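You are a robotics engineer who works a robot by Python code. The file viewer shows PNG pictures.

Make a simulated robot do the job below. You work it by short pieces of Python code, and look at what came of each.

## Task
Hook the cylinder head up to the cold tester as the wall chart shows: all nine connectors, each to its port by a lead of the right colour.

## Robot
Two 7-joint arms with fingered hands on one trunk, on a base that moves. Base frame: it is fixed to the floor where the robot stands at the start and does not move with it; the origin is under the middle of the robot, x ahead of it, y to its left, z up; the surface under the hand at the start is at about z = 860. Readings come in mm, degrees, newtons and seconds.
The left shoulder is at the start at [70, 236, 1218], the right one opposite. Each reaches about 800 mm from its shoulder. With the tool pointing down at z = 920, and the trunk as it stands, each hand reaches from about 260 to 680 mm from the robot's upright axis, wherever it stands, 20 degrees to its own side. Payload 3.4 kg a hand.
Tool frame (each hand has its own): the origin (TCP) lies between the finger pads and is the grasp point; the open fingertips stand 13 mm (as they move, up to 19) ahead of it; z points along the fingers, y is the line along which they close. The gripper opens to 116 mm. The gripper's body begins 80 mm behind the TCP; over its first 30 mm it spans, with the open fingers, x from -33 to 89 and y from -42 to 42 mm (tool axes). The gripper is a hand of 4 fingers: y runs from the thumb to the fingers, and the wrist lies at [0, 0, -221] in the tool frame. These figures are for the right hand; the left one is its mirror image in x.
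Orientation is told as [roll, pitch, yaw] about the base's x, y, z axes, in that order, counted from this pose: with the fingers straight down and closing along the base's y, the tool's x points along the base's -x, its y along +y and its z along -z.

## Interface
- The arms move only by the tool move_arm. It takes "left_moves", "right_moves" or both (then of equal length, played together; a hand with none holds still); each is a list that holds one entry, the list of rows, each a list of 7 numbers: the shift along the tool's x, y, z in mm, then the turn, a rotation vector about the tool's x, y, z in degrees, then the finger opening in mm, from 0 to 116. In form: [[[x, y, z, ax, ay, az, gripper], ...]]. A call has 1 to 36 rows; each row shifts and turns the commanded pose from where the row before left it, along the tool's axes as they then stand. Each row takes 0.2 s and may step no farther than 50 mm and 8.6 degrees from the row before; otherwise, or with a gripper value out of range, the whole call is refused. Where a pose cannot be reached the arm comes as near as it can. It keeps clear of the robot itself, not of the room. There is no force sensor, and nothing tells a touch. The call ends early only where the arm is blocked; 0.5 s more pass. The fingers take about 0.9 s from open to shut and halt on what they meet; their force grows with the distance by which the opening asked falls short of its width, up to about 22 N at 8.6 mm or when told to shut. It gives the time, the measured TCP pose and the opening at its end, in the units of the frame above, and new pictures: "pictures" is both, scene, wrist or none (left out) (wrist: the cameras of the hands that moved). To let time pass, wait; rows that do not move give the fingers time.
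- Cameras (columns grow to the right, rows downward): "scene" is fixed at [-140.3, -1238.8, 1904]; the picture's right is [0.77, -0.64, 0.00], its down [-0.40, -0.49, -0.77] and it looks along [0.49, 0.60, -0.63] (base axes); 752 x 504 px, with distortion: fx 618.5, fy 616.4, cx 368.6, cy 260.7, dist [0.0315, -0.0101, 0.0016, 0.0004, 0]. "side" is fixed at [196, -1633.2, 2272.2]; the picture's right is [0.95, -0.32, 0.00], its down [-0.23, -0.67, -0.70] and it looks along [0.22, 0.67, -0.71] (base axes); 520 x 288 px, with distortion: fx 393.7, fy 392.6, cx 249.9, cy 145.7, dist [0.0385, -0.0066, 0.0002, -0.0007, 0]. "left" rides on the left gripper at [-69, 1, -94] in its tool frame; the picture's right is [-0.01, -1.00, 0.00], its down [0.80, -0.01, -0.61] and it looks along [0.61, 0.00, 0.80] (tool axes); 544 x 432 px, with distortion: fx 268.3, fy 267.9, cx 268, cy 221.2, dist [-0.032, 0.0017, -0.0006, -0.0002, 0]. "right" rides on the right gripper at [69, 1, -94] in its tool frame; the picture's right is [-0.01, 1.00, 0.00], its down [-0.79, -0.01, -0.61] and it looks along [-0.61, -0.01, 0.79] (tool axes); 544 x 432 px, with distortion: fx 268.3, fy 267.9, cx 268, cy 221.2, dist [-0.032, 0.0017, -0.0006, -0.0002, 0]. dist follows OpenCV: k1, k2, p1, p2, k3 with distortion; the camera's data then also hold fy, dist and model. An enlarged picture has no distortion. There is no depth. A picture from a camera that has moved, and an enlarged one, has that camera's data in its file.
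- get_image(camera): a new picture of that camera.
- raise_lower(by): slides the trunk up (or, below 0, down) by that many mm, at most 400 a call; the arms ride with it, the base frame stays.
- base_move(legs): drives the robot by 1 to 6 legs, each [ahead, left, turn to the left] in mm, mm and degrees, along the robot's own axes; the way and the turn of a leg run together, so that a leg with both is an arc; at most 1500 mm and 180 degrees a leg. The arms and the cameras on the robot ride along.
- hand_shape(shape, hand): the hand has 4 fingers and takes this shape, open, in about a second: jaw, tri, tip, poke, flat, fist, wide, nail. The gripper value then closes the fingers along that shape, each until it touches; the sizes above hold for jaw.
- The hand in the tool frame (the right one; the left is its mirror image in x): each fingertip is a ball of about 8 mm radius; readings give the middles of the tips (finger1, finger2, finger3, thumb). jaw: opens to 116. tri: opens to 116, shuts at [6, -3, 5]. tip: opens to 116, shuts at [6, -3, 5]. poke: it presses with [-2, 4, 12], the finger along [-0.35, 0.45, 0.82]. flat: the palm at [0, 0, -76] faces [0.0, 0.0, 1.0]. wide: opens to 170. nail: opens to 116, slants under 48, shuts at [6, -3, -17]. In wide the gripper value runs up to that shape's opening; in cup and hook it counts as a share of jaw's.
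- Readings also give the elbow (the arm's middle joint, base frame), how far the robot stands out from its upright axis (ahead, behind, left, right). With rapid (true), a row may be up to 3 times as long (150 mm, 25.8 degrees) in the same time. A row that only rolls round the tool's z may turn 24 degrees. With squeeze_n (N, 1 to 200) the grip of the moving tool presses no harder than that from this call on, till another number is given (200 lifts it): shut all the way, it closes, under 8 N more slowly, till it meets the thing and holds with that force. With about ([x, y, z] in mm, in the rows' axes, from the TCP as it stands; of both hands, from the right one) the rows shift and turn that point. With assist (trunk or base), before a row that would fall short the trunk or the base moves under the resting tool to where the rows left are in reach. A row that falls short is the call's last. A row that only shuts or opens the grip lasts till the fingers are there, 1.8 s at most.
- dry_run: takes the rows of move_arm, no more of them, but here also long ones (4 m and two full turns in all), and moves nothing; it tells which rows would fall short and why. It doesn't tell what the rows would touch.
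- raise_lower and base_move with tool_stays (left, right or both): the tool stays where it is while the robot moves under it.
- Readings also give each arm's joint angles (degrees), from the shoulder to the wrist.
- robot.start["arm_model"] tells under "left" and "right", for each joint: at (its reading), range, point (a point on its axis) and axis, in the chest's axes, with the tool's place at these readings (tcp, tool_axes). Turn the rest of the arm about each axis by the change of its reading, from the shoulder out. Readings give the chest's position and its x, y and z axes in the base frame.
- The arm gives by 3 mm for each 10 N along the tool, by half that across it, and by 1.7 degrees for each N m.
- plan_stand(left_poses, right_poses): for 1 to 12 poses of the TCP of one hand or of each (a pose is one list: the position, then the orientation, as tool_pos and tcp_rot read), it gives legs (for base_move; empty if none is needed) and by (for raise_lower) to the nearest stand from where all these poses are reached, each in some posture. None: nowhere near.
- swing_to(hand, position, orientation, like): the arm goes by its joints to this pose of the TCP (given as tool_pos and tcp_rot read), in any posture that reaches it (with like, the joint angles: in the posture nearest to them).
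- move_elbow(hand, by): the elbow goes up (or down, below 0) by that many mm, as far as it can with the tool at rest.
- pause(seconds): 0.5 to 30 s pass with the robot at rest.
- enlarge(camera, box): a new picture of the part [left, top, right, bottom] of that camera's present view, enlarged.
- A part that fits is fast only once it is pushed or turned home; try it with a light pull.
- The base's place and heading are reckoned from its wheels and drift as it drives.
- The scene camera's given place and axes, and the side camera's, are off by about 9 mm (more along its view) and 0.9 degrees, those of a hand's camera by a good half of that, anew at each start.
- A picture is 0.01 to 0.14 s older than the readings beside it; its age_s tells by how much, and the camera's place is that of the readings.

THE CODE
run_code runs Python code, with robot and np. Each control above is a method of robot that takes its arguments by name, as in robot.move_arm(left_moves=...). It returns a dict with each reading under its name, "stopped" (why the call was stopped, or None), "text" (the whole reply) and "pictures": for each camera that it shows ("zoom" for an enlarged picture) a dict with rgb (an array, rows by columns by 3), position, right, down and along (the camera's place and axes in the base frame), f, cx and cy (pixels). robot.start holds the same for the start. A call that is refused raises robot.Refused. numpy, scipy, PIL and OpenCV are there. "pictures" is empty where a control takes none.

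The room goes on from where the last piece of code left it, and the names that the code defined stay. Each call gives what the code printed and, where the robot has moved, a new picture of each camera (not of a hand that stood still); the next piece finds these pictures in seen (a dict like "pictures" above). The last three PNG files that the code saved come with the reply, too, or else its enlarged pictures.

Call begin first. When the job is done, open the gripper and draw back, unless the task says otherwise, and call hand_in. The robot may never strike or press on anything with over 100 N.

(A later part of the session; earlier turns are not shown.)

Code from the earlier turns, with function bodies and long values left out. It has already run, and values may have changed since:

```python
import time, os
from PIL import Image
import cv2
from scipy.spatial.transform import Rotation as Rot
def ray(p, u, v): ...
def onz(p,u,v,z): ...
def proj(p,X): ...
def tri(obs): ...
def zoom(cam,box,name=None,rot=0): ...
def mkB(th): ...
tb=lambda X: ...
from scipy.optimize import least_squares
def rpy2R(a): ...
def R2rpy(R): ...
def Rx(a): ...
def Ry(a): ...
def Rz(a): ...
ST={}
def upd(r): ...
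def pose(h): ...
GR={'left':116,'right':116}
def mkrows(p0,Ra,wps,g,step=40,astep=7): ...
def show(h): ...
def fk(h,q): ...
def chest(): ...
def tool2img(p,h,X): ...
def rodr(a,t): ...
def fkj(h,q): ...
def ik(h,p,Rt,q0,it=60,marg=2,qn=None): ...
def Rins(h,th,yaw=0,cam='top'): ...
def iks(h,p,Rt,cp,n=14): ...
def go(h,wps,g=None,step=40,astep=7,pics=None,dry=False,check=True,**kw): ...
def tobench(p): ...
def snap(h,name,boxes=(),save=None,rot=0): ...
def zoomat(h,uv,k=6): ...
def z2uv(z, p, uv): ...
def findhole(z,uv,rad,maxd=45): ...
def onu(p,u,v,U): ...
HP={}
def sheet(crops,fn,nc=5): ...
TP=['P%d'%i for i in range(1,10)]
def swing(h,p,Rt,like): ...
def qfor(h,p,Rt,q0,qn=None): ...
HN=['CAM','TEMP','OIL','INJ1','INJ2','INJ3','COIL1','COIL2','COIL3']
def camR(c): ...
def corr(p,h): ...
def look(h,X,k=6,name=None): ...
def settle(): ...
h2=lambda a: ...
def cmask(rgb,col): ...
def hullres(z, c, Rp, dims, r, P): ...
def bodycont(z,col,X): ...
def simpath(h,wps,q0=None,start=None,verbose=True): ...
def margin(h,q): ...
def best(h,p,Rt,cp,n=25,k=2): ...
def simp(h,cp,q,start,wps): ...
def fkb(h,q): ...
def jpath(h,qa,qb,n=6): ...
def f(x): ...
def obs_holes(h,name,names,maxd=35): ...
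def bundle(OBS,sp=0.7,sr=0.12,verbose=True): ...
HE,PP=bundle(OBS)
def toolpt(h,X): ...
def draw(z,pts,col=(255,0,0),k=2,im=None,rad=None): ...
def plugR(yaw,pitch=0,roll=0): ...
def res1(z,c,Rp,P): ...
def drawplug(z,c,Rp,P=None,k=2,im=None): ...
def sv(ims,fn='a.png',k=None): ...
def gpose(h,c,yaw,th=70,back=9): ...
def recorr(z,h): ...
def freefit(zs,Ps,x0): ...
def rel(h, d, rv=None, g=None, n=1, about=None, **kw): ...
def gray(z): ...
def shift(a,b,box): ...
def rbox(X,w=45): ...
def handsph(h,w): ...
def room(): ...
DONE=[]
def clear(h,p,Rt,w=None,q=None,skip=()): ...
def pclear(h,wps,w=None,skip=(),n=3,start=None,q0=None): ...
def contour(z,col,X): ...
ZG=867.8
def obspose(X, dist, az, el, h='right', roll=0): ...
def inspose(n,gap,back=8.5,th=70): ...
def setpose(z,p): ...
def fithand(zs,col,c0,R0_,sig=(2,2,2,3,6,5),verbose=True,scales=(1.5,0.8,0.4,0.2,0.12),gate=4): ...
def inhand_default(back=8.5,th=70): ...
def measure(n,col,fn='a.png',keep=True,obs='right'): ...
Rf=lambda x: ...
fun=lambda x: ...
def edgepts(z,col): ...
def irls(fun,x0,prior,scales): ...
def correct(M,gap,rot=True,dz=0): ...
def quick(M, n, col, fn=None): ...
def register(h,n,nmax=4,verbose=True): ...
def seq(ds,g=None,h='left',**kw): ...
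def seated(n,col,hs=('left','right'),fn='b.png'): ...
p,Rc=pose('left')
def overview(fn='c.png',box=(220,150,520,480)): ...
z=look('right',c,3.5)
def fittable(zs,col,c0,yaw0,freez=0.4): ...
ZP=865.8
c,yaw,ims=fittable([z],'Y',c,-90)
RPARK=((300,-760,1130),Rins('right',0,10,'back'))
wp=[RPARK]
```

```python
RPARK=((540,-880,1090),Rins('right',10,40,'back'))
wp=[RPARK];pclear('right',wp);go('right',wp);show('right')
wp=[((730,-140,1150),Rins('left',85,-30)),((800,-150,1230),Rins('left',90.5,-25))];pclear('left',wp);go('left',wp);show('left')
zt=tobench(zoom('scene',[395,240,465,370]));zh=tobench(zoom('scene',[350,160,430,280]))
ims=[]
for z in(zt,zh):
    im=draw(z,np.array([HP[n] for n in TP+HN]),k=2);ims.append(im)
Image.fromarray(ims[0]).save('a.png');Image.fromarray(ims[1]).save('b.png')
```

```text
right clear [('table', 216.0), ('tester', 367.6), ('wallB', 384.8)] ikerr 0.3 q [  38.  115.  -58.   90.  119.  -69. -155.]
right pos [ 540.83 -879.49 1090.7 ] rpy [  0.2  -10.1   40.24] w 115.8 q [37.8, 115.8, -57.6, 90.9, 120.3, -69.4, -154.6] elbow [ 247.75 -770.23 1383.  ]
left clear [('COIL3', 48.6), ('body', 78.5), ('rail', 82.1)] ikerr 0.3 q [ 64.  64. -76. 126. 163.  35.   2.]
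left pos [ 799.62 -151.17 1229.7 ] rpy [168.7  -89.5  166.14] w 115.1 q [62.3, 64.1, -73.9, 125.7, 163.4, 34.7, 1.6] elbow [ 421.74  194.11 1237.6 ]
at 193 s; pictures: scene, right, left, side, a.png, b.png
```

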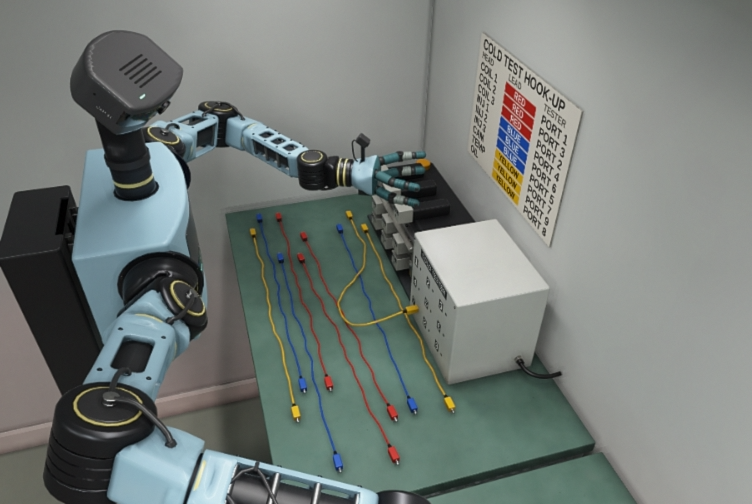

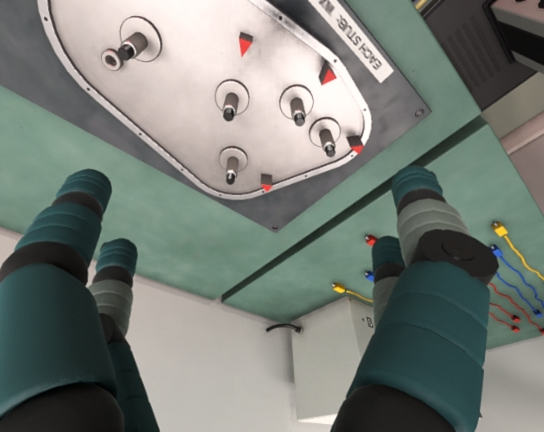

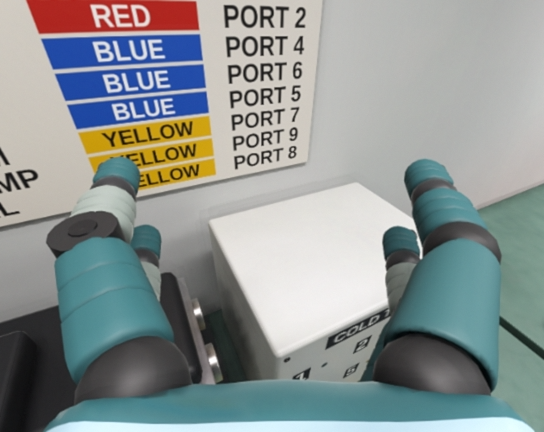

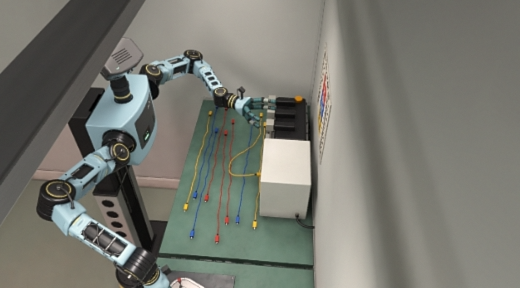

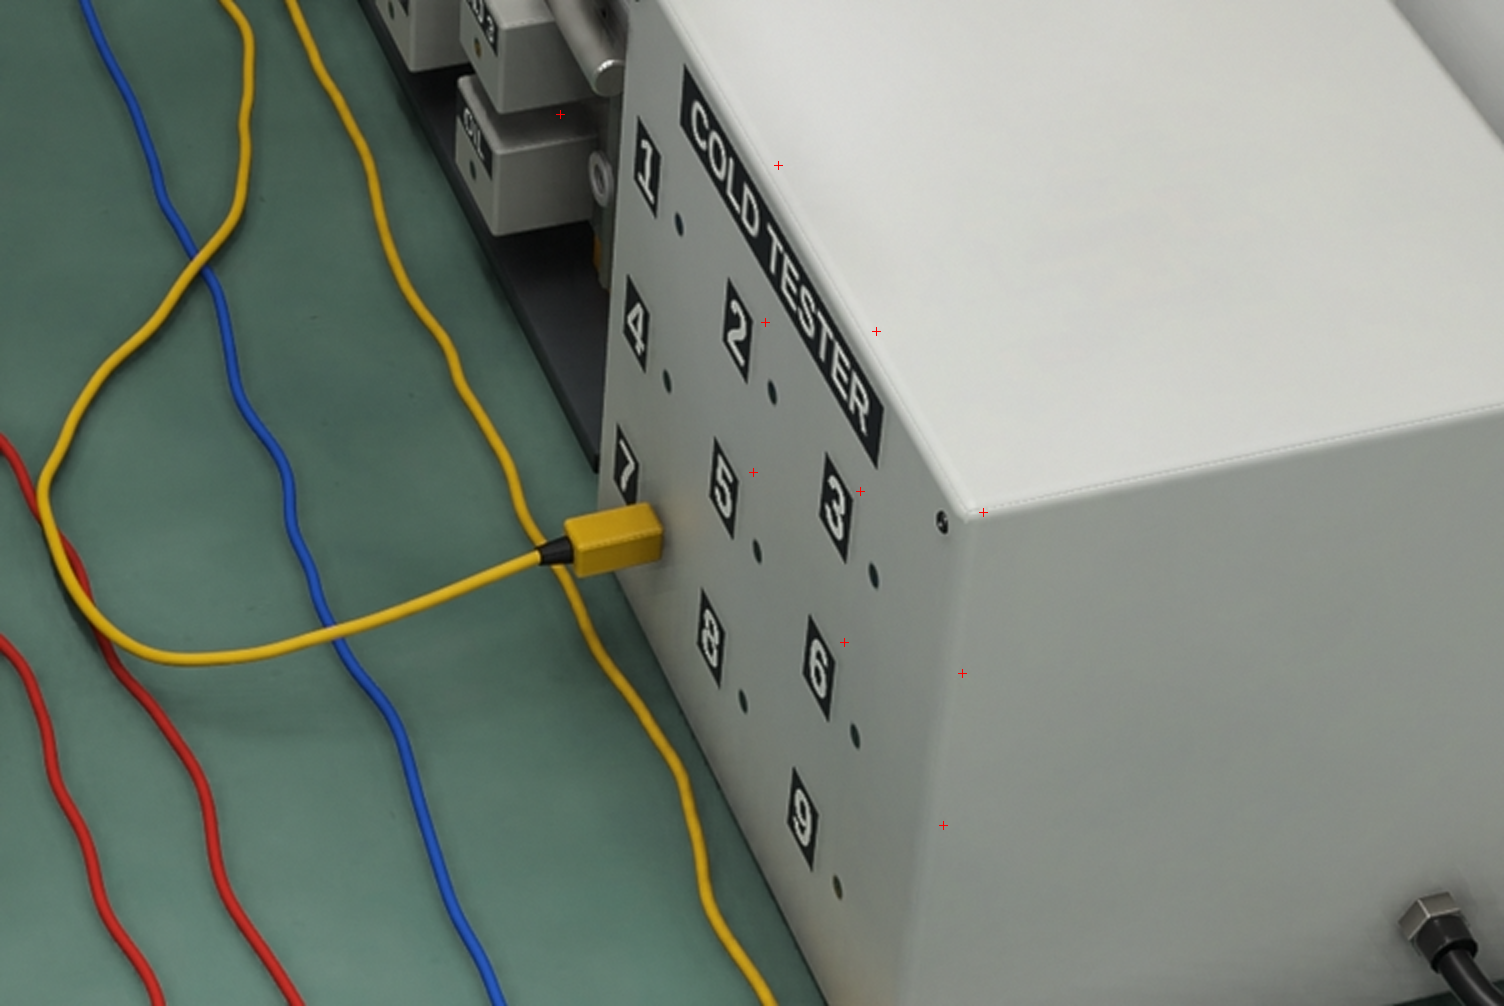

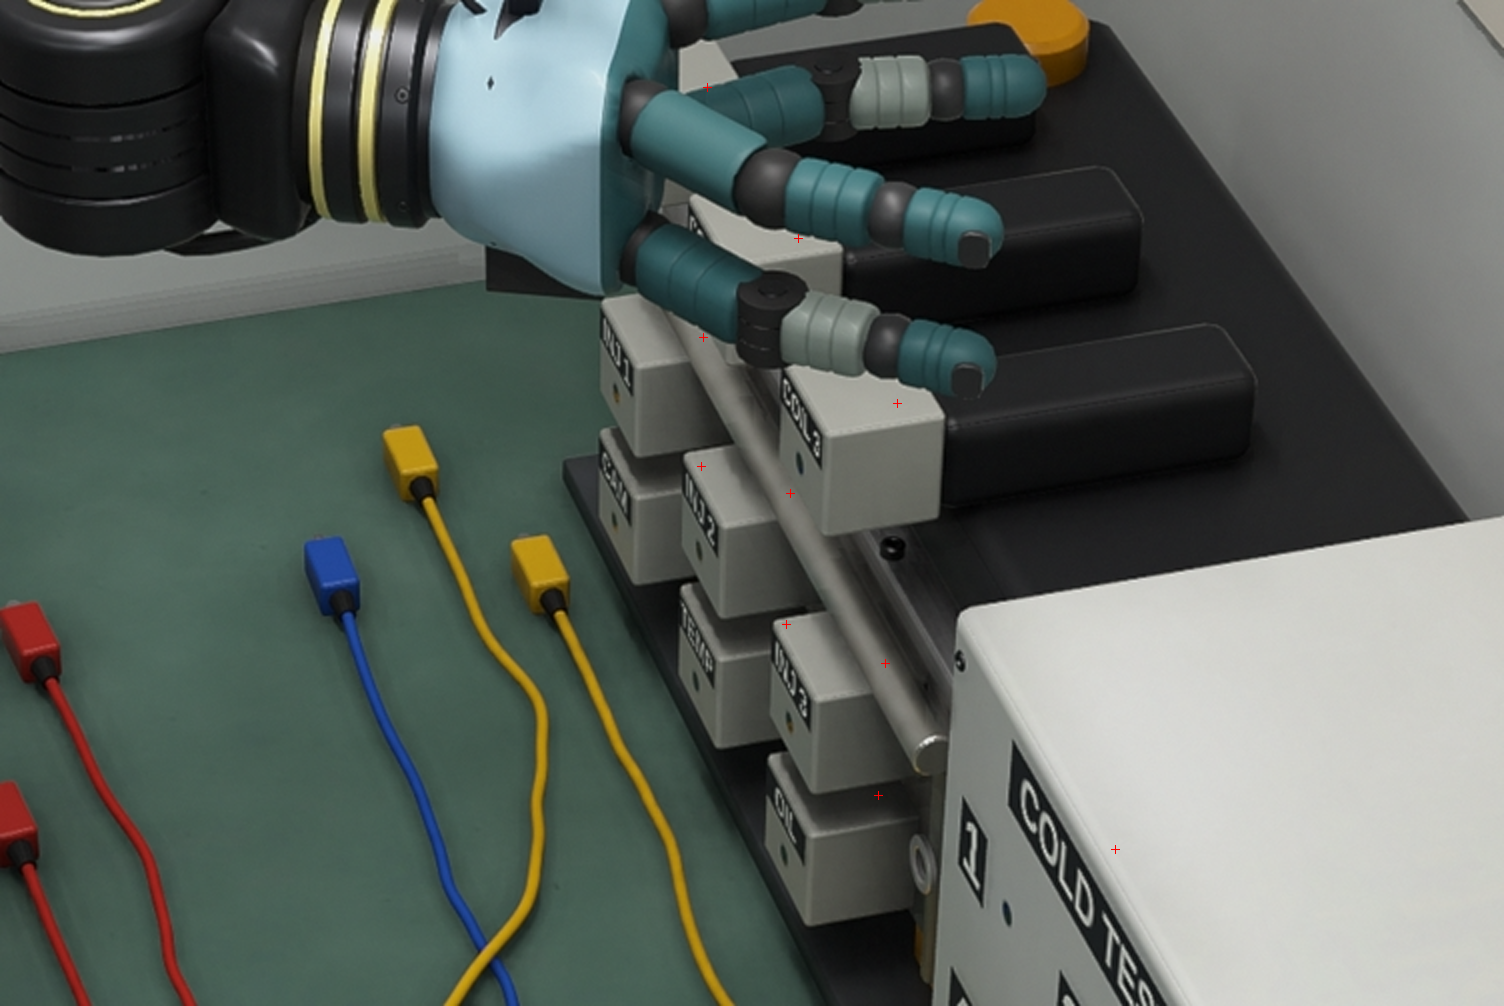

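```python
mt={'P1':(679,223),'P2':(772,392),'P3':(873,576),'P4':(667,381),'P5':(757,551),'P6':(855,735),'P8':(743,701),'P9':(838,887),'OIL':(473,171),'INJ3':(477,46)}
mh={'INJ1':(616,394),'CAM':(615,521),'INJ2':(698,551),'TEMP':(696,681),'INJ3':(789,721),'OIL':(784,856),'COIL3':(800,464),'P1':(1007,913)}
def f(x):
    HE['scene']=x
    return np.r_[np.concatenate([proj(corr(z,'scene'),HP[n])[0]-h2(uv) for z,m in((zt,mt),(zh,mh)) for n,uv in m.items()]),x/[10,10,15,1,1,1]*0.5]
s=least_squares(f,np.zeros(6));HE['scene']=s.x;print(s.x,np.abs(s.fun).max())
def plan(fn='c.png',zz=864,sc=1.5,cams=None):
    us=np.arange(860,390,-1/sc);vs=np.arange(380,-630,-1/sc)
    U,V=np.meshgrid(us,vs,indexing='ij');X=np.stack([U.ravel(),V.ravel(),np.full(U.size,zz)],1)
    out=np.zeros((len(us),len(vs),3),np.uint8)
    for box in [(215,180,440,330),(230,310,480,477),(240,400,490,504)]:
        z=corr(tobench(zoom('scene',box)),'scene');Xc=(X-z['position'])@camR(z)
        mx=(Xc[:,0]/Xc[:,2]*z['f']+z['cx']).reshape(U.shape).astype(np.float32);my=(Xc[:,1]/Xc[:,2]*z['f']+z['cy']).reshape(U.shape).astype(np.float32)
        H,W=z['rgb'].shape[:2];m=(mx>0)&(mx<W-1)&(my>0)&(my<H-1)
        out[m]=cv2.remap(z['rgb'],mx,my,cv2.INTER_CUBIC)[m]
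    ov=out.copy()
    for u in range(400,851,50):
        y=int((860-u)*sc);cv2.line(ov,(0,y),(out.shape[1],y),(255,255,255),1)
    for v in range(-600,351,50):
        x=int((380-v)*sc);cv2.line(ov,(x,0),(x,out.shape[0]),(255,255,255),1)
    out=cv2.addWeighted(out,0.8,ov,0.2,0)
    for u in range(400,851,50): cv2.putText(out,str(u),(0,int((860-u)*sc)+4),0,0.45,(255,255,255),1,cv2.LINE_AA)
    for v in range(-600,351,50): cv2.putText(out,str(v),(int((380-v)*sc)-15,out.shape[0]-3),0,0.45,(255,255,255),1,cv2.LINE_AA)
    Image.fromarray(out).save(fn)
plan()
```

```text
[25.29 -7.09  0.62  0.38  0.14 -0.35] 1.2645206222451715
at 193 s; pictures: c.png
```

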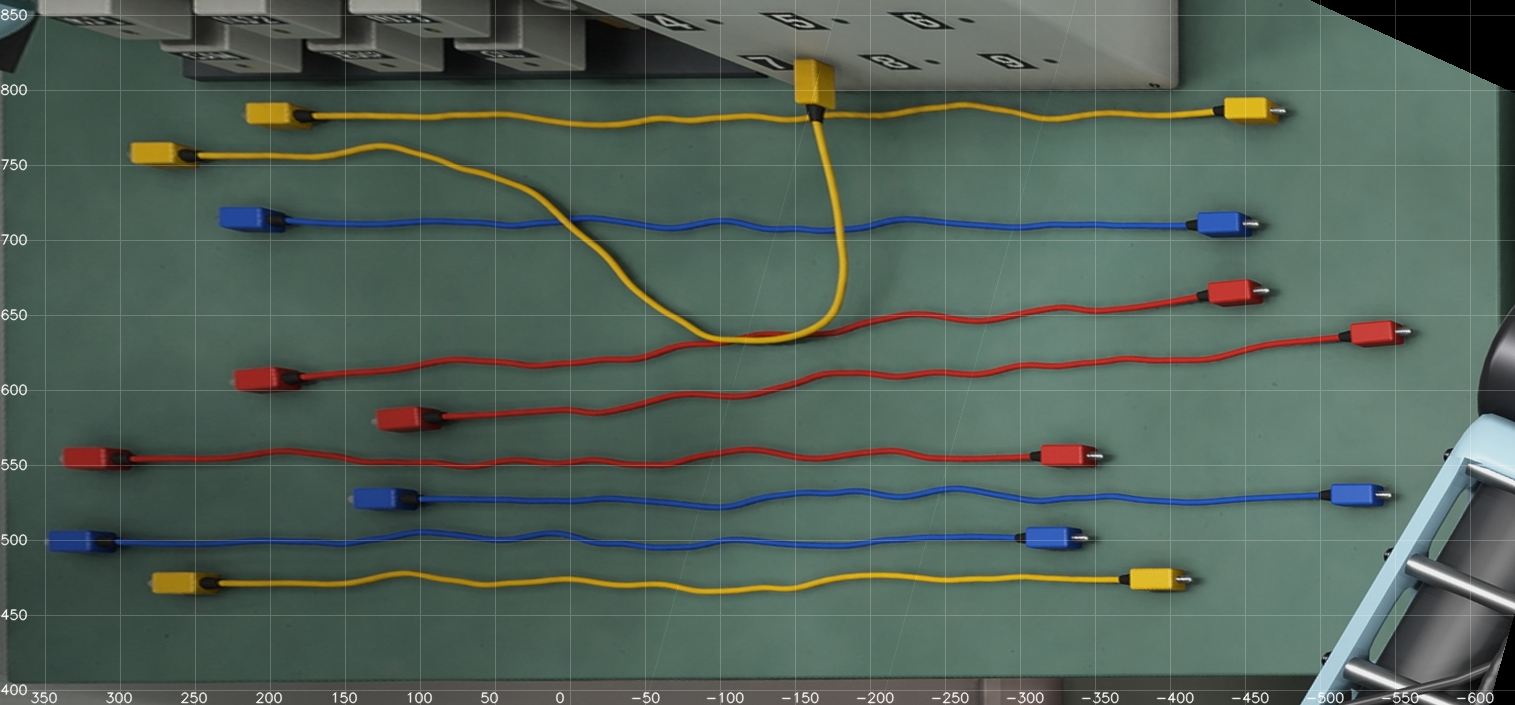

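```python
def gposeR(c,yawp,th=20,fwd=0):
    Rt=Rins('right',th,yawp+180,'back')
    return np.array(c,float)+Rz(yawp)[:,0]*fwd-Rt@np.array([19,0,4.]),Rt
def up(g,dz): return (g[0]+[0,0,dz],g[1])
gR=gposeR((665,-444,ZG),-85);gL=gpose('left',(607,204,ZG),90,back=5)
wpR=[((600,-620,1020),Rins('right',20,70,'back')),up(gR,45)]
pclear('right',wpR,w=30);pclear('right',wpR+[gR,up(gR,110),up(gposeR((443,-440,ZG),-90),110),gposeR((443,-440,ZG),-90)],w=30,skip=['table'])
wpL=[((710,-100,1120),Rins('left',85,-20)),((680,40,1000),Rins('left',75,25)),((640,150,970),Rins('left',70,65)),up(gL,45)]
pclear('left',wpL,w=30);simpath('left',wpL+[gL,up(gL,110),up(gpose('left',(443,200,ZG),90,back=5),110),gpose('left',(443,200,ZG),90,back=5)])
go('left',wpL,dry=True);go('right',wpR,dry=True)
```

```text
right clear [('table', 46.0), ('tester', 81.8), ('plugP7', 193.4)] ikerr 0.3 q [  42.   48.  -60.  101.   75.  -75. -142.]
right clear [('tester', 81.8), ('plugP7', 193.3), ('wallB', 286.8)] ikerr 47.0 q [  26.   72.  -81.  138.   44.  -53. -110.]
left clear [('table', 46.0), ('tester', 67.5), ('COIL3', 72.6)] ikerr 0.0 q [  8.  41. -35.  96. 156. 114.  22.]
   [ 710. -100. 1120.] [ 42.  78. -79. 137. 137.  44.  18.] err 0.0 elbow [ 352.  221. 1239.]
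   [ 680.   40. 1000.] [ 31.  67. -82. 127. 147.  87.  21.] err 0.0 elbow [ 365.  199. 1184.]
   [640. 150. 970.] [ 16.  57. -55. 114. 162. 109.  23.] err 0.0 elbow [ 354.  174. 1138.]
   [607. 202. 932.] [  5.  37. -29.  96. 150. 112.  18.] err 0.0 elbow [ 334.  113. 1074.]
   [607. 202. 887.] [  6.  33. -31.  86. 149. 106.  23.] err 0.0 elbow [ 339.   97. 1064.]
   [607. 202. 997.] [ -0.  30. -14. 107. 137. 112.  -0.] err 0.1 elbow [ 318.   89. 1056.]
   [443. 198. 997.] [-41.  31.  -2. 136. 133. 112.   9.] err 0.1 elbow [ 160.   99. 1101.]
   [443. 198. 887.] [-35.  26. -10. 113. 131. 101.  23.] err 0.1 elbow [ 174.   76. 1078.]
every row is in reach
every row is in reach
at 193 s; pictures: scene, side
```

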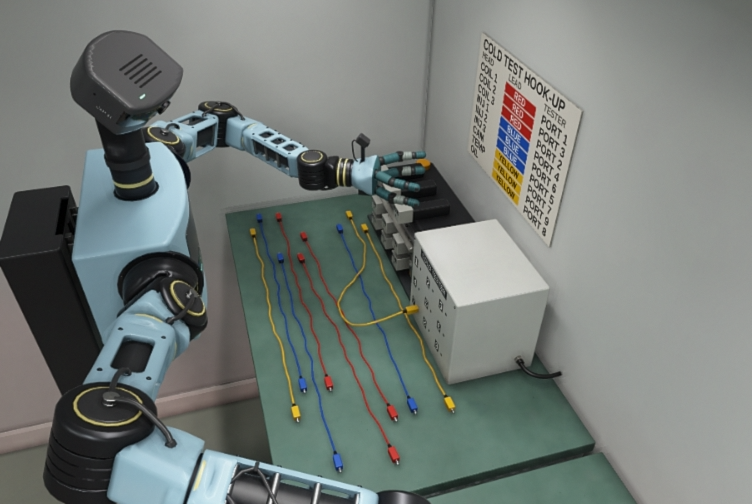

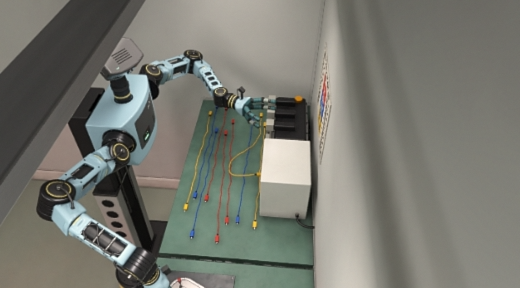

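```python
go('left',wpL[:1],g=116);go('left',wpL[1:],g=30);go('right',wpR,g=30);show('left');show('right')
def locate(h,c,col,yaw,k=4):
    c=np.array([c[0],c[1],ZP]);z=look(h,c,k);c,yaw,ims=fittable([z],col,c,yaw);return c,yaw,(ims[0] if h=='left' else ims[0][::-1,::-1])
cL,yL,i1=locate('left',(607,204),'R',88);cR,yR,i2=locate('right',(665,-444),'R',-85);sv([i1,i2])
cp=chest()[0]+[0,0,100]
for h,a,b in(('left',up(gL,100),gpose('left',(443,200,ZG),90,back=5)),('right',up(gR,100),gposeR((443,-440,ZG),-90))):
    q,e,P=ik(h,a[0]-cp,a[1],ST[h+'_joint angles']);print(simp(h,cp,q,a,[up(b,100),b]))
```

```text
left pos [607.55 203.08 932.3 ] rpy [  0.2  -70.2   89.64] w 31.0 q [8.3, 42.4, -36.5, 96.1, 157.5, 113.9, 23.2] elbow [ 343.09  131.01 1092.7 ]
right pos [ 666.44 -425.61  921.2 ] rpy [ -0.2  -19.8   94.94] w 29.9 q [42.1, 47.7, -59.7, 100.7, 74.2, -74.8, -142.1] elbow [ 440.57 -700.94 1157.  ]
plug on table [608.06 197.44 865.8   95.15] inliers [0.95]
plug on table [ 664.34 -444.98  865.81  -85.21] inliers [0.86]
(array([-18.27,  32.84, -31.89,  85.68, 144.06, 100.09,  45.02]), np.float64(0.2392840548878703), np.float64(140.50235609401324), np.float64(1165.0123685951755))
(array([  10.77,   59.82,  -73.3 ,  117.66,   38.94,  -45.53, -118.84]), np.float64(0.11030591461020287), np.float64(-714.468196490783), np.float64(1243.631491519758))
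at 202 s; pictures: scene, right, left, side, a.png
```

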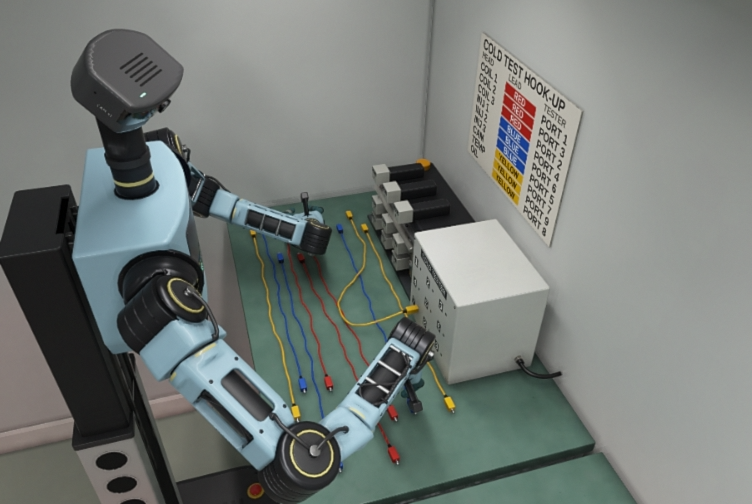

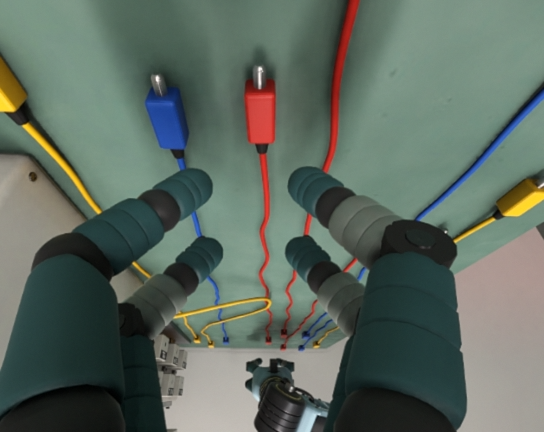

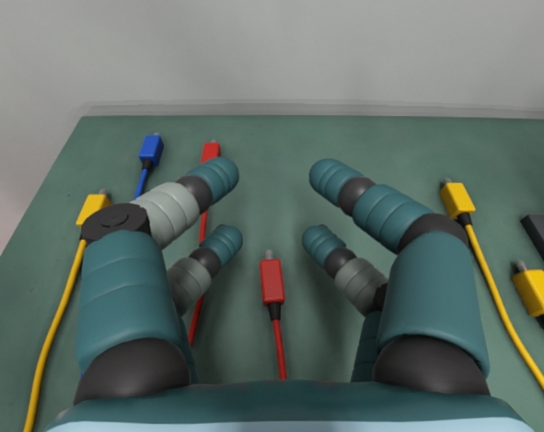

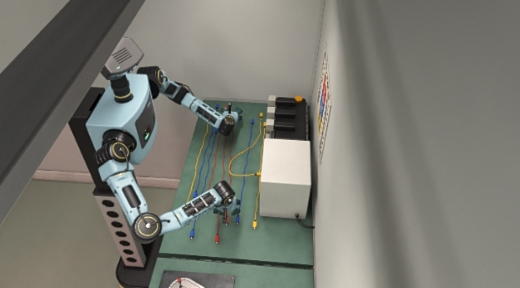

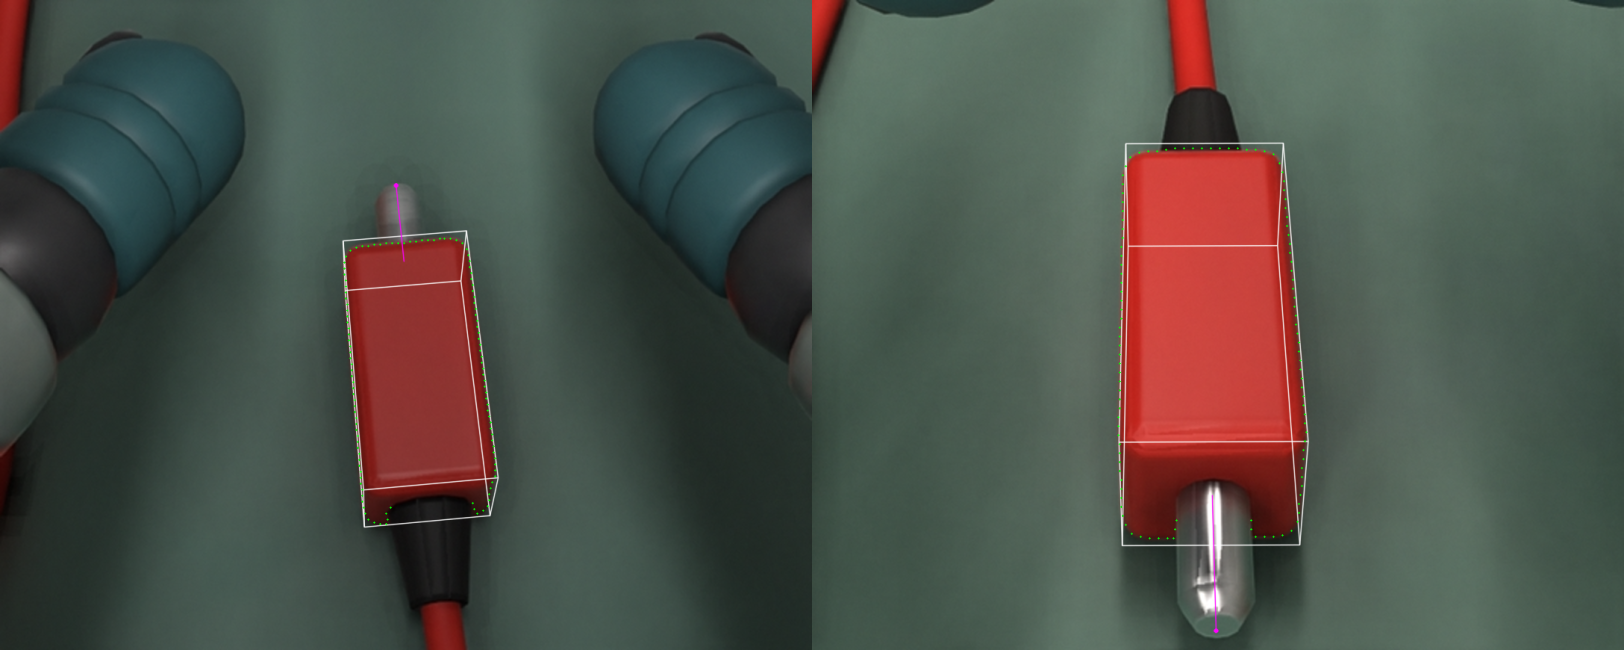

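```python
def go2(wl,wr,gl=None,gr=None,step=25,astep=6,check=True):
    pl_,Rl=pose('left');pr_,Rr=pose('right');gl=GR['left'] if gl is None else gl;gr=GR['right'] if gr is None else gr
    L_=[];R_=[]
    for a,b in zip(wl,wr):
        n=max(len(mkrows(pl_,Rl,[a],gl,step,astep)),len(mkrows(pr_,Rr,[b],gr,step,astep)))
        for (p,Rc,(p1,R1),g,out) in((pl_,Rl,a,gl,L_),(pr_,Rr,b,gr,R_)):
            rv=Rot.from_matrix(Rc.T@R1).as_rotvec()
            out+=mkrows(p,Rc,[(p+(np.array(p1)-p)*(i+1)/n,Rc@Rot.from_rotvec(rv*(i+1)/n).as_matrix()) for i in range(n)],g,50,8.5)
        pl_,Rl=np.array(a[0],float),a[1];pr_,Rr=np.array(b[0],float),b[1]
    assert len(L_)==len(R_)<=36
    if check:
        r=robot.dry_run(left_moves=[L_],right_moves=[R_])
        if not r['text'].startswith('every row is in reach'): raise RuntimeError(r['text'])
    GR['left'],GR['right']=gl,gr
    r=upd(robot.move_arm(left_moves=[L_],right_moves=[R_]))
    if r.get('stopped'): raise RuntimeError('stopped '+str(r['stopped']))
def ballpos(h): return toolpt(h,[19,0,4])
def descend(h,g,w=26):
    go(h,[up(g,12)],g=w,step=20)
    p,Rc=pose(h);e=g[0]-p
    go(h,[g],g=w,step=6)
    b=ballpos(h);print(h,'ball',b,'pos err',pose(h)[0]-g[0])
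def pinch(h):
    rel(h,[0,0,0],g=18);rel(h,[0,0,0],g=0);print(h,'tips',ST[h+'_fingertips'])
gL=gpose('left',(cL[0],cL[1],ZG),93,back=4);gR=gposeR((cR[0],cR[1],ZG),yR)
descend('left',gL);descend('right',gR);pinch('left');pinch('right')
pl_,Rl=pose('left');pr_,Rr=pose('right')
go2([(pl_+[0,-2,10],Rl),(pl_+[-15,-4,28],Rl)],[(pr_+[0,2,10],Rr),(pr_+[-25,4,28],Rr)],step=10)
z1=look('left',ballpos('left'),3);z2=look('right',ballpos('right'),3);sv([z1['rgb'],z2['rgb'][::-1,::-1]])
```

```text
left ball [607.02 194.21 869.09] pos err [-1.18  0.84  1.28]
right ball [ 663.13 -444.4   870.01] pos err [-1.16  0.57  2.24]
left tips [[-18.7, 5.5, 3.6], [19.5, 11.6, 3.2], [18.6, -11.2, 3.1], [-19.4, -4.2, 3.6]]
right tips [[19.0, 12.2, 3.5], [-18.9, 5.2, 0.0], [-19.6, -4.8, 0.3], [18.2, -11.2, 2.3]]
at 214 s; pictures: scene, right, left, side, a.png
```

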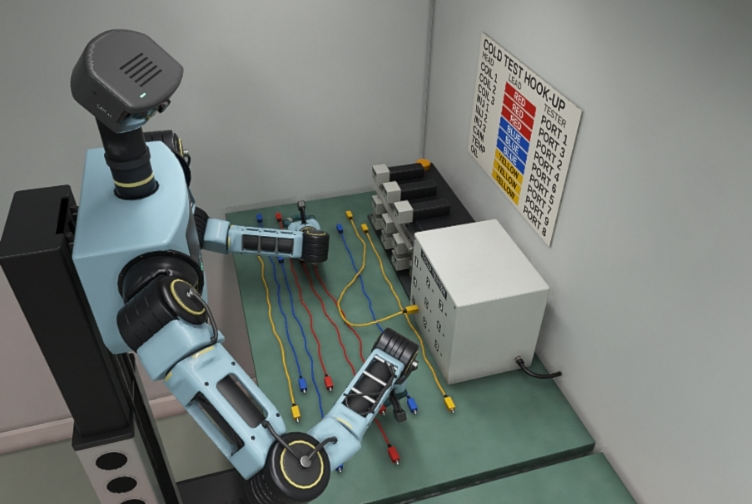

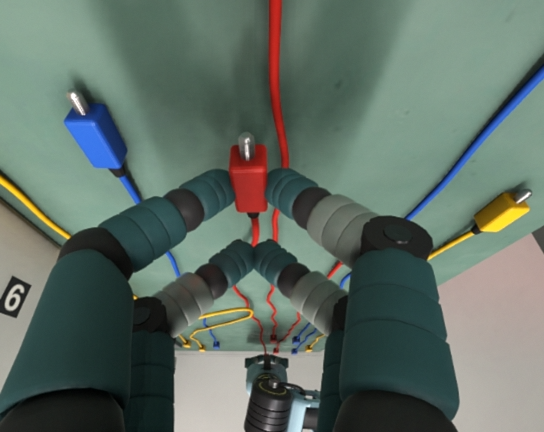

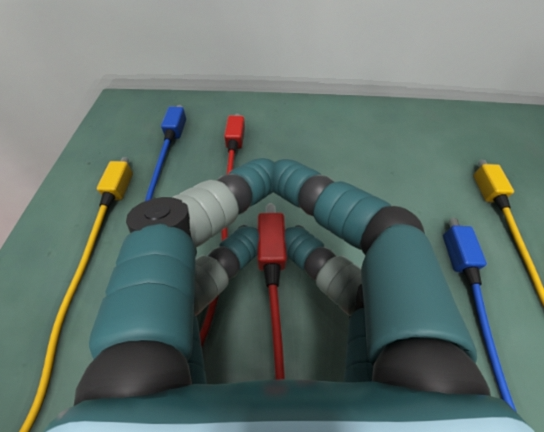

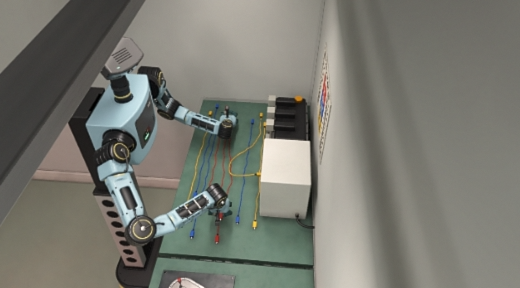

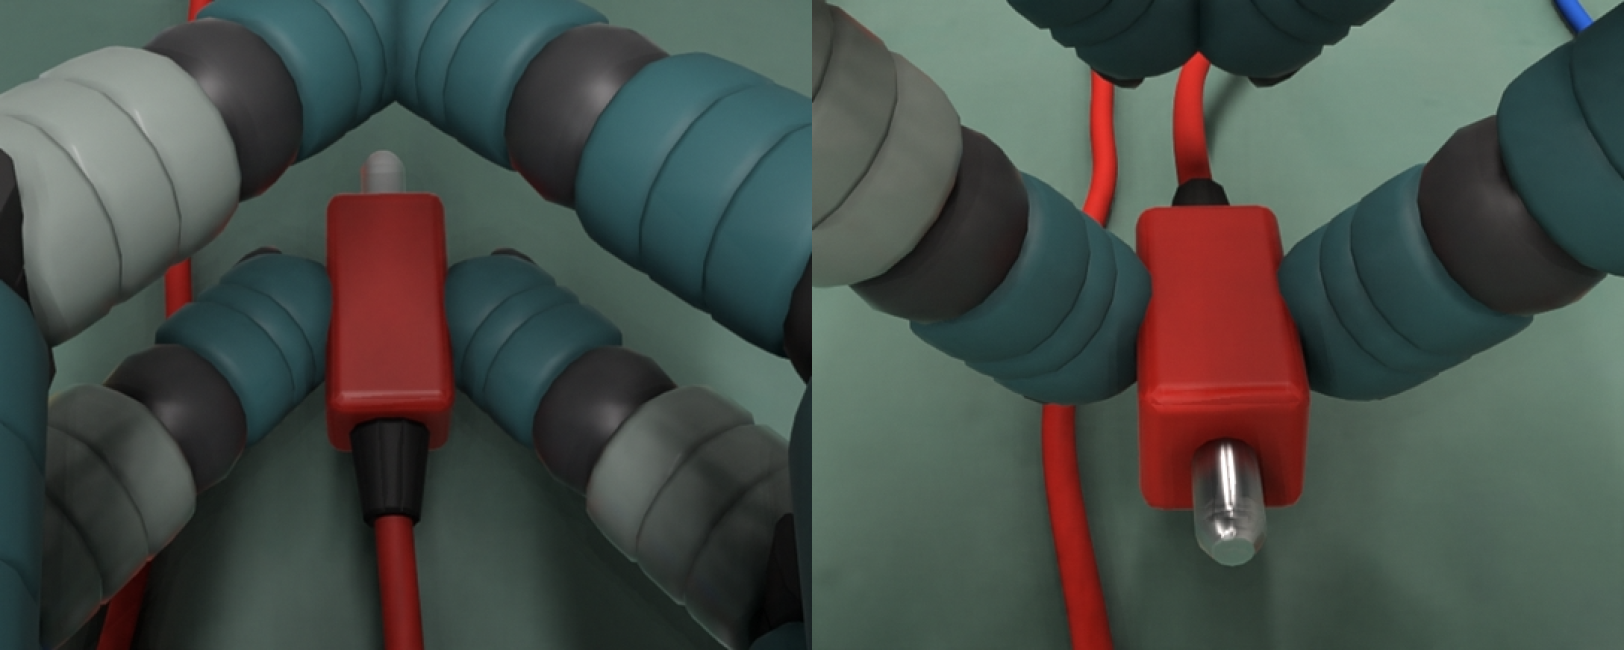

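```python
upd(robot.raise_lower(by=90));print(ballpos('left'),ballpos('right'))
overview('c.png',(220,190,520,440))
```

```text
[591.66 189.64 984.39] [ 641.03 -442.52  985.19]
at 216 s; pictures: scene, right, left, side, c.png
```

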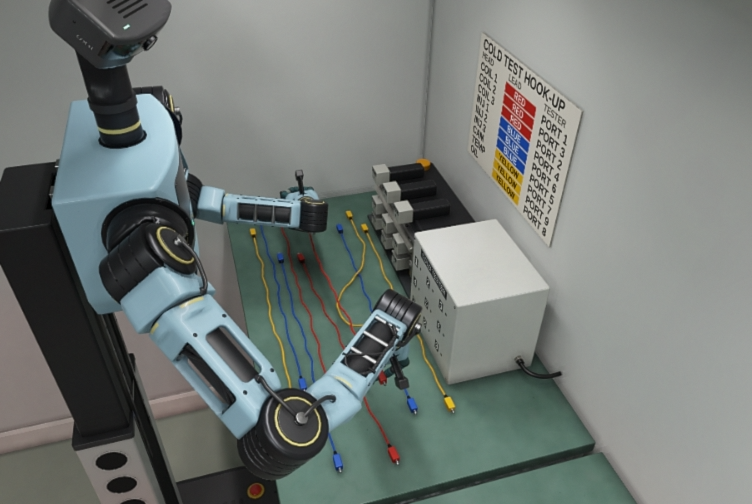

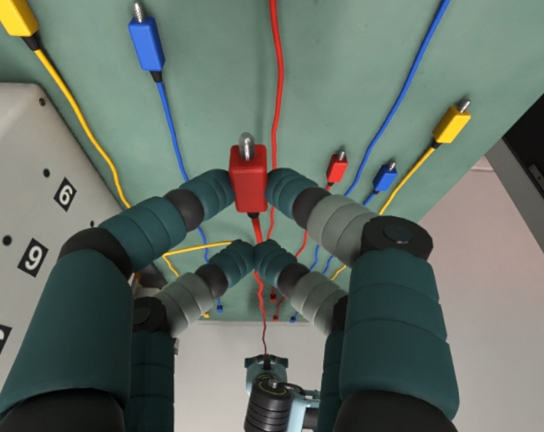

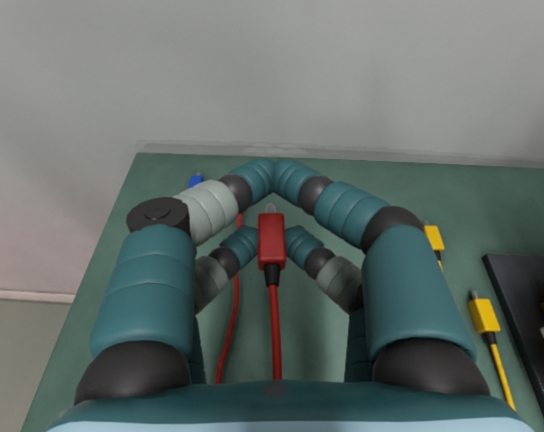

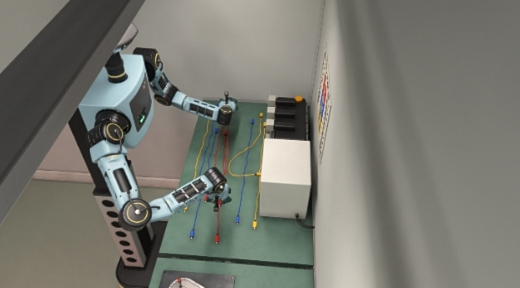

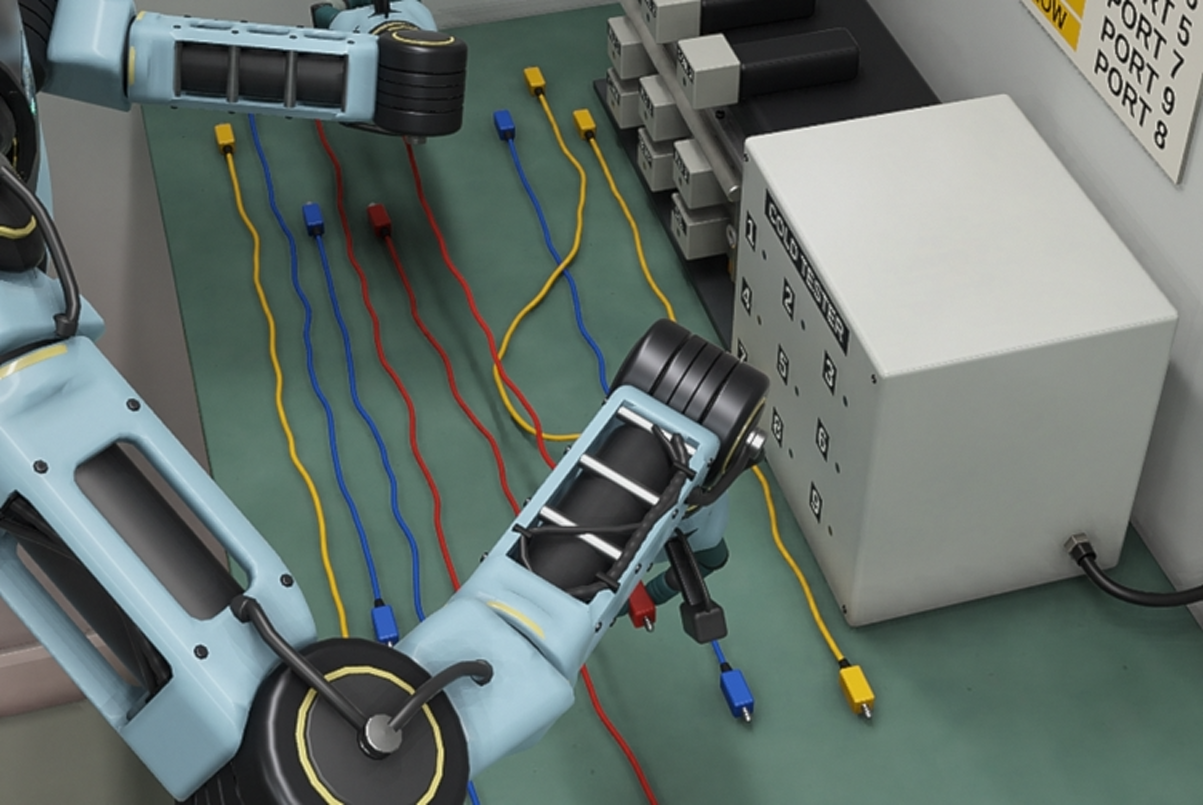

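```python
aL=gpose('left',(442,178,985),90,back=0);aR=gposeR((442,-457,985),-90)
bL=gpose('left',(442,178,895),90,back=0);bR=gposeR((442,-457,895),-90)
cL_=gpose('left',(442,180,872),90,back=0);cR_=gposeR((442,-459,872),-90)
go2([aL,bL,cL_],[aR,bR,cR_],step=22)
print(ballpos('left'),ballpos('right'))
pl_,Rl=pose('left');pr_,Rr=pose('right')
go2([(pl_+[0,0,868.6-ballpos('left')[2]],Rl)],[(pr_+[0,0,869-ballpos('right')[2]],Rr)],step=3)
pl_,Rl=pose('left');pr_,Rr=pose('right')
go2([(pl_,Rl)]*4,[(pr_,Rr)]*4,gl=23,gr=23)
print(ST['left_gripper_width'],ST['right_gripper_width'])
go2([(pl_+[0,0,50],Rl)],[(pr_+[0,0,50],Rr)],step=15)
```

```text
[442.42 180.24 874.78] [ 441.41 -457.73  872.34]
22.8 21.2
at 227 s; pictures: scene, right, left, side
```

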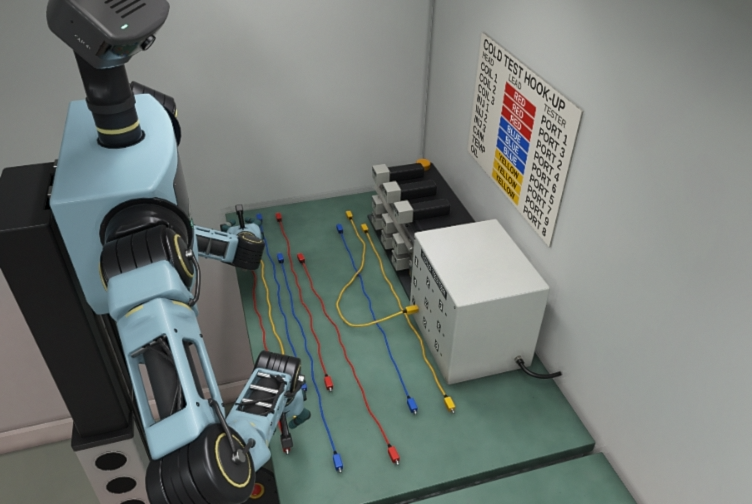

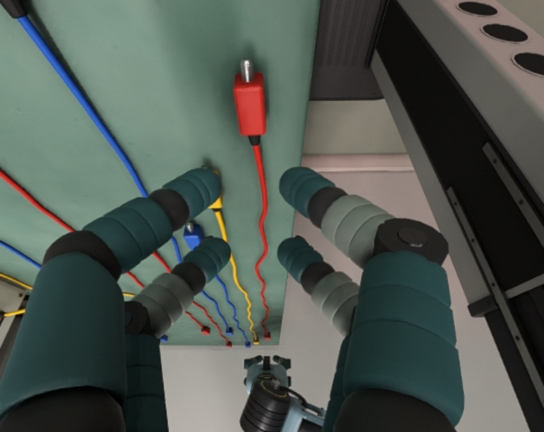

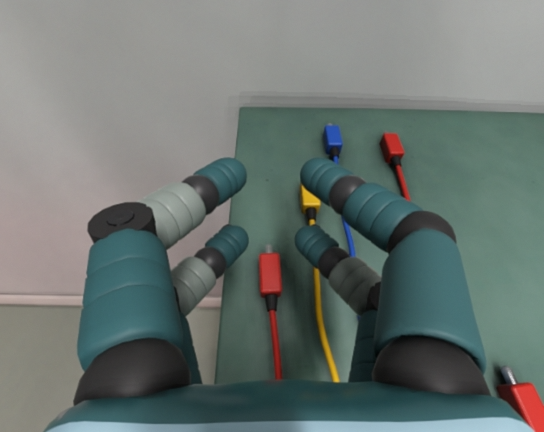

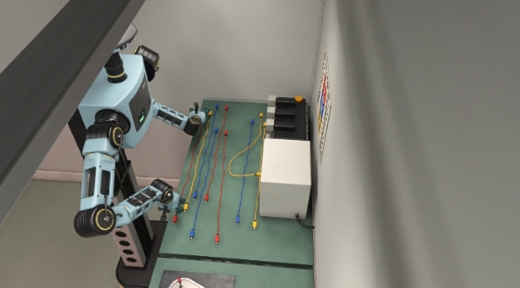

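```python
gR=gposeR((638,-538,ZG),-85);gL=gpose('left',(714,208,ZG),90,back=4)
go2([up(gpose('left',(600,190,ZG),80,back=0),150)],[up(gR,150)],gl=30,gr=30)
upd(robot.raise_lower(by=-90));print(ballpos('left'),ballpos('right'),chest()[0])
go('right',[up(gR,45)])
cR,yR,i2=locate('right',(638,-538),'R',-85);sv([i2])
descend('right',gposeR((cR[0],cR[1],ZG),yR));pinch('right')
go('right',[gposeR((cR[0],cR[1]+3,890),yR),gposeR((612,-530,960),-88),gposeR((584,-535,940),-90),gposeR((584,-543,876),-90)],step=20)
def setdown(h,w=23,lift=50,zz=868.7):
    rel(h,[0,0,zz-ballpos(h)[2]],n=2);rel(h,[0,0,0],g=w);rel(h,[0,0,lift],n=3)
setdown('right')
```

```text
[601.7  188.04 928.87] [ 639.39 -537.58  926.64] [ 225.52 -278.04 1299.7 ]
plug on table [ 635.94 -537.74  865.81  -84.74] inliers [0.84]
right ball [ 635.65 -537.24  871.67] pos err [-0.4   0.5   3.84]
right tips [[18.7, 11.8, 3.2], [-19.0, 6.5, 0.5], [-19.3, -5.1, 2.1], [17.4, -13.4, 3.0]]
at 243 s; pictures: scene, right, left, side, a.png
```

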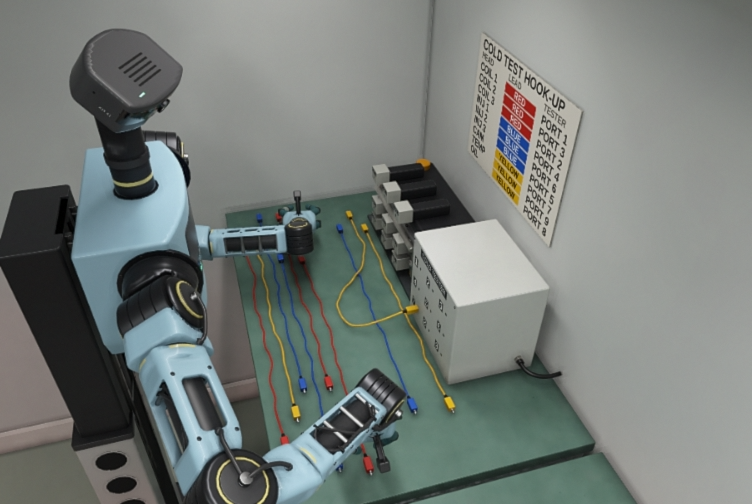

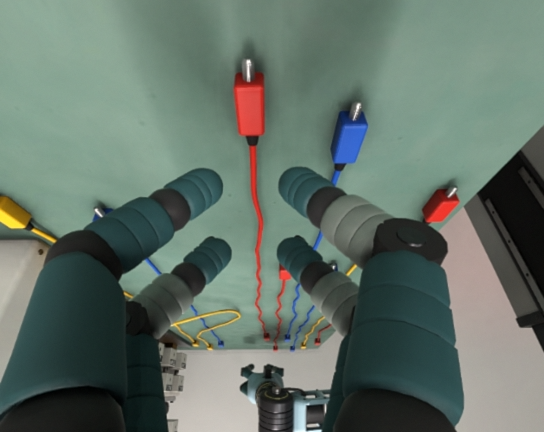

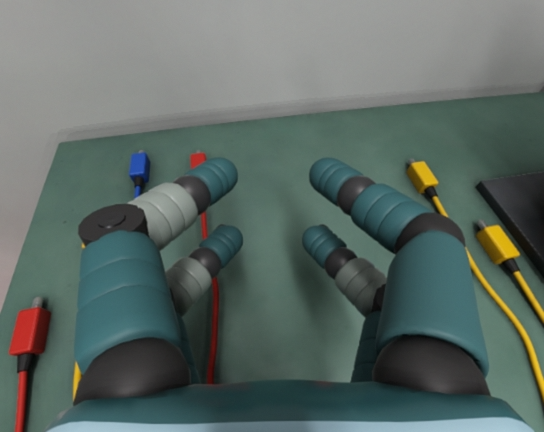

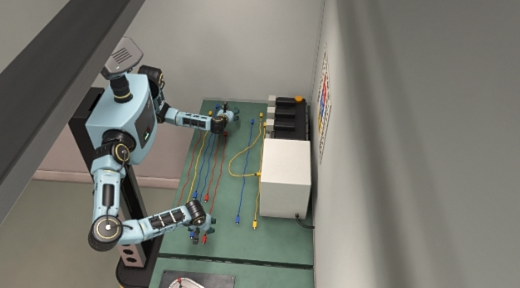

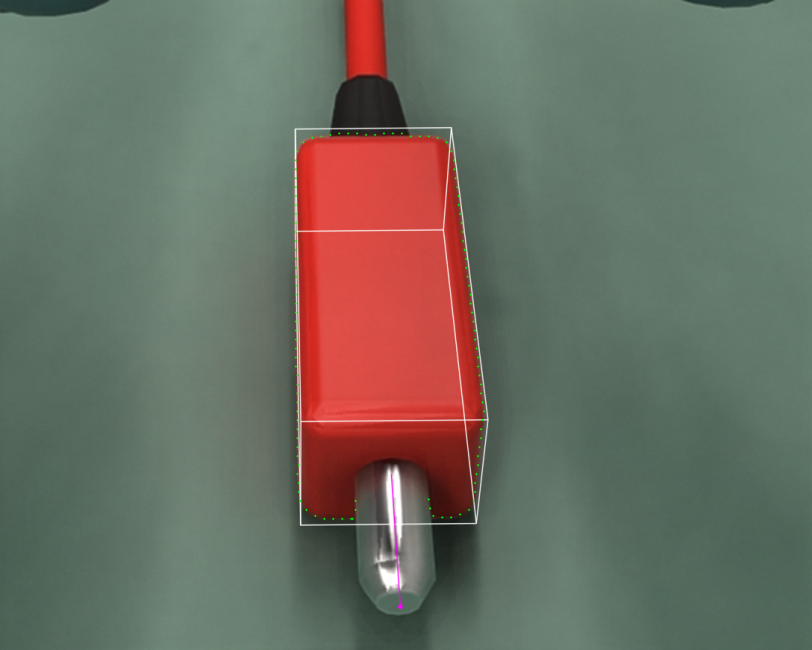

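```python
ZGR=871.0
gR=gposeR((711,-436,ZGR),-90);gL=gpose('left',(714,208,ZG),90,back=4)
pclear('left',[up(gL,45),gL],w=30,skip=['table']);pclear('right',[up(gR,45),gR],w=30,skip=['table'])
go2([up(gL,45)],[up(gR,45)],gl=30,gr=30)
cL,yL,i1=locate('left',(714,208),'B',90);cR,yR,i2=locate('right',(711,-436),'B',-90);sv([i1,i2])
descend('left',gpose('left',(cL[0],cL[1],ZG),yL,back=4));descend('right',gposeR((cR[0],cR[1],ZGR),yR));pinch('left');pinch('right')
pl_,Rl=pose('left');pr_,Rr=pose('right')
go2([(pl_+[0,-1,8],Rl),(pl_+[-60,-1,8],Rl)],[(pr_+[0,1,8],Rr),(pr_+[-57,1,8],Rr)],step=10)
overview('c.png',(220,190,520,440))
```

```text
left clear [('INJ3', 26.3), ('CAM', 27.2), ('INJ1', 27.8)] ikerr 0.0 q [ 24.  10. -10.  53. 123.  87.  14.]
right clear [('tester', 33.9), ('plugP7', 175.7), ('wallB', 246.0)] ikerr 0.0 q [  44.   38.  -61.   83.   72.  -71. -146.]
plug on table [713.36 207.42 865.8   88.98] inliers [0.93]
plug on table [ 709.68 -439.01  865.8   -88.57] inliers [0.88]
left ball [713.98 202.58 868.57] pos err [ 0.76 -0.91  0.78]
right ball [ 710.93 -439.77  872.77] pos err [ 1.26 -0.74  1.74]
left tips [[-18.7, 5.1, 3.1], [19.3, 12.0, 3.9], [19.3, -11.3, 5.1], [-19.0, -4.8, 3.1]]
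right tips [[18.4, 12.3, 4.2], [-18.1, 3.6, 0.7], [-18.6, -6.0, 0.5], [18.3, -12.2, 2.2]]
at 256 s; pictures: scene, right, left, side, a.png, c.png
```

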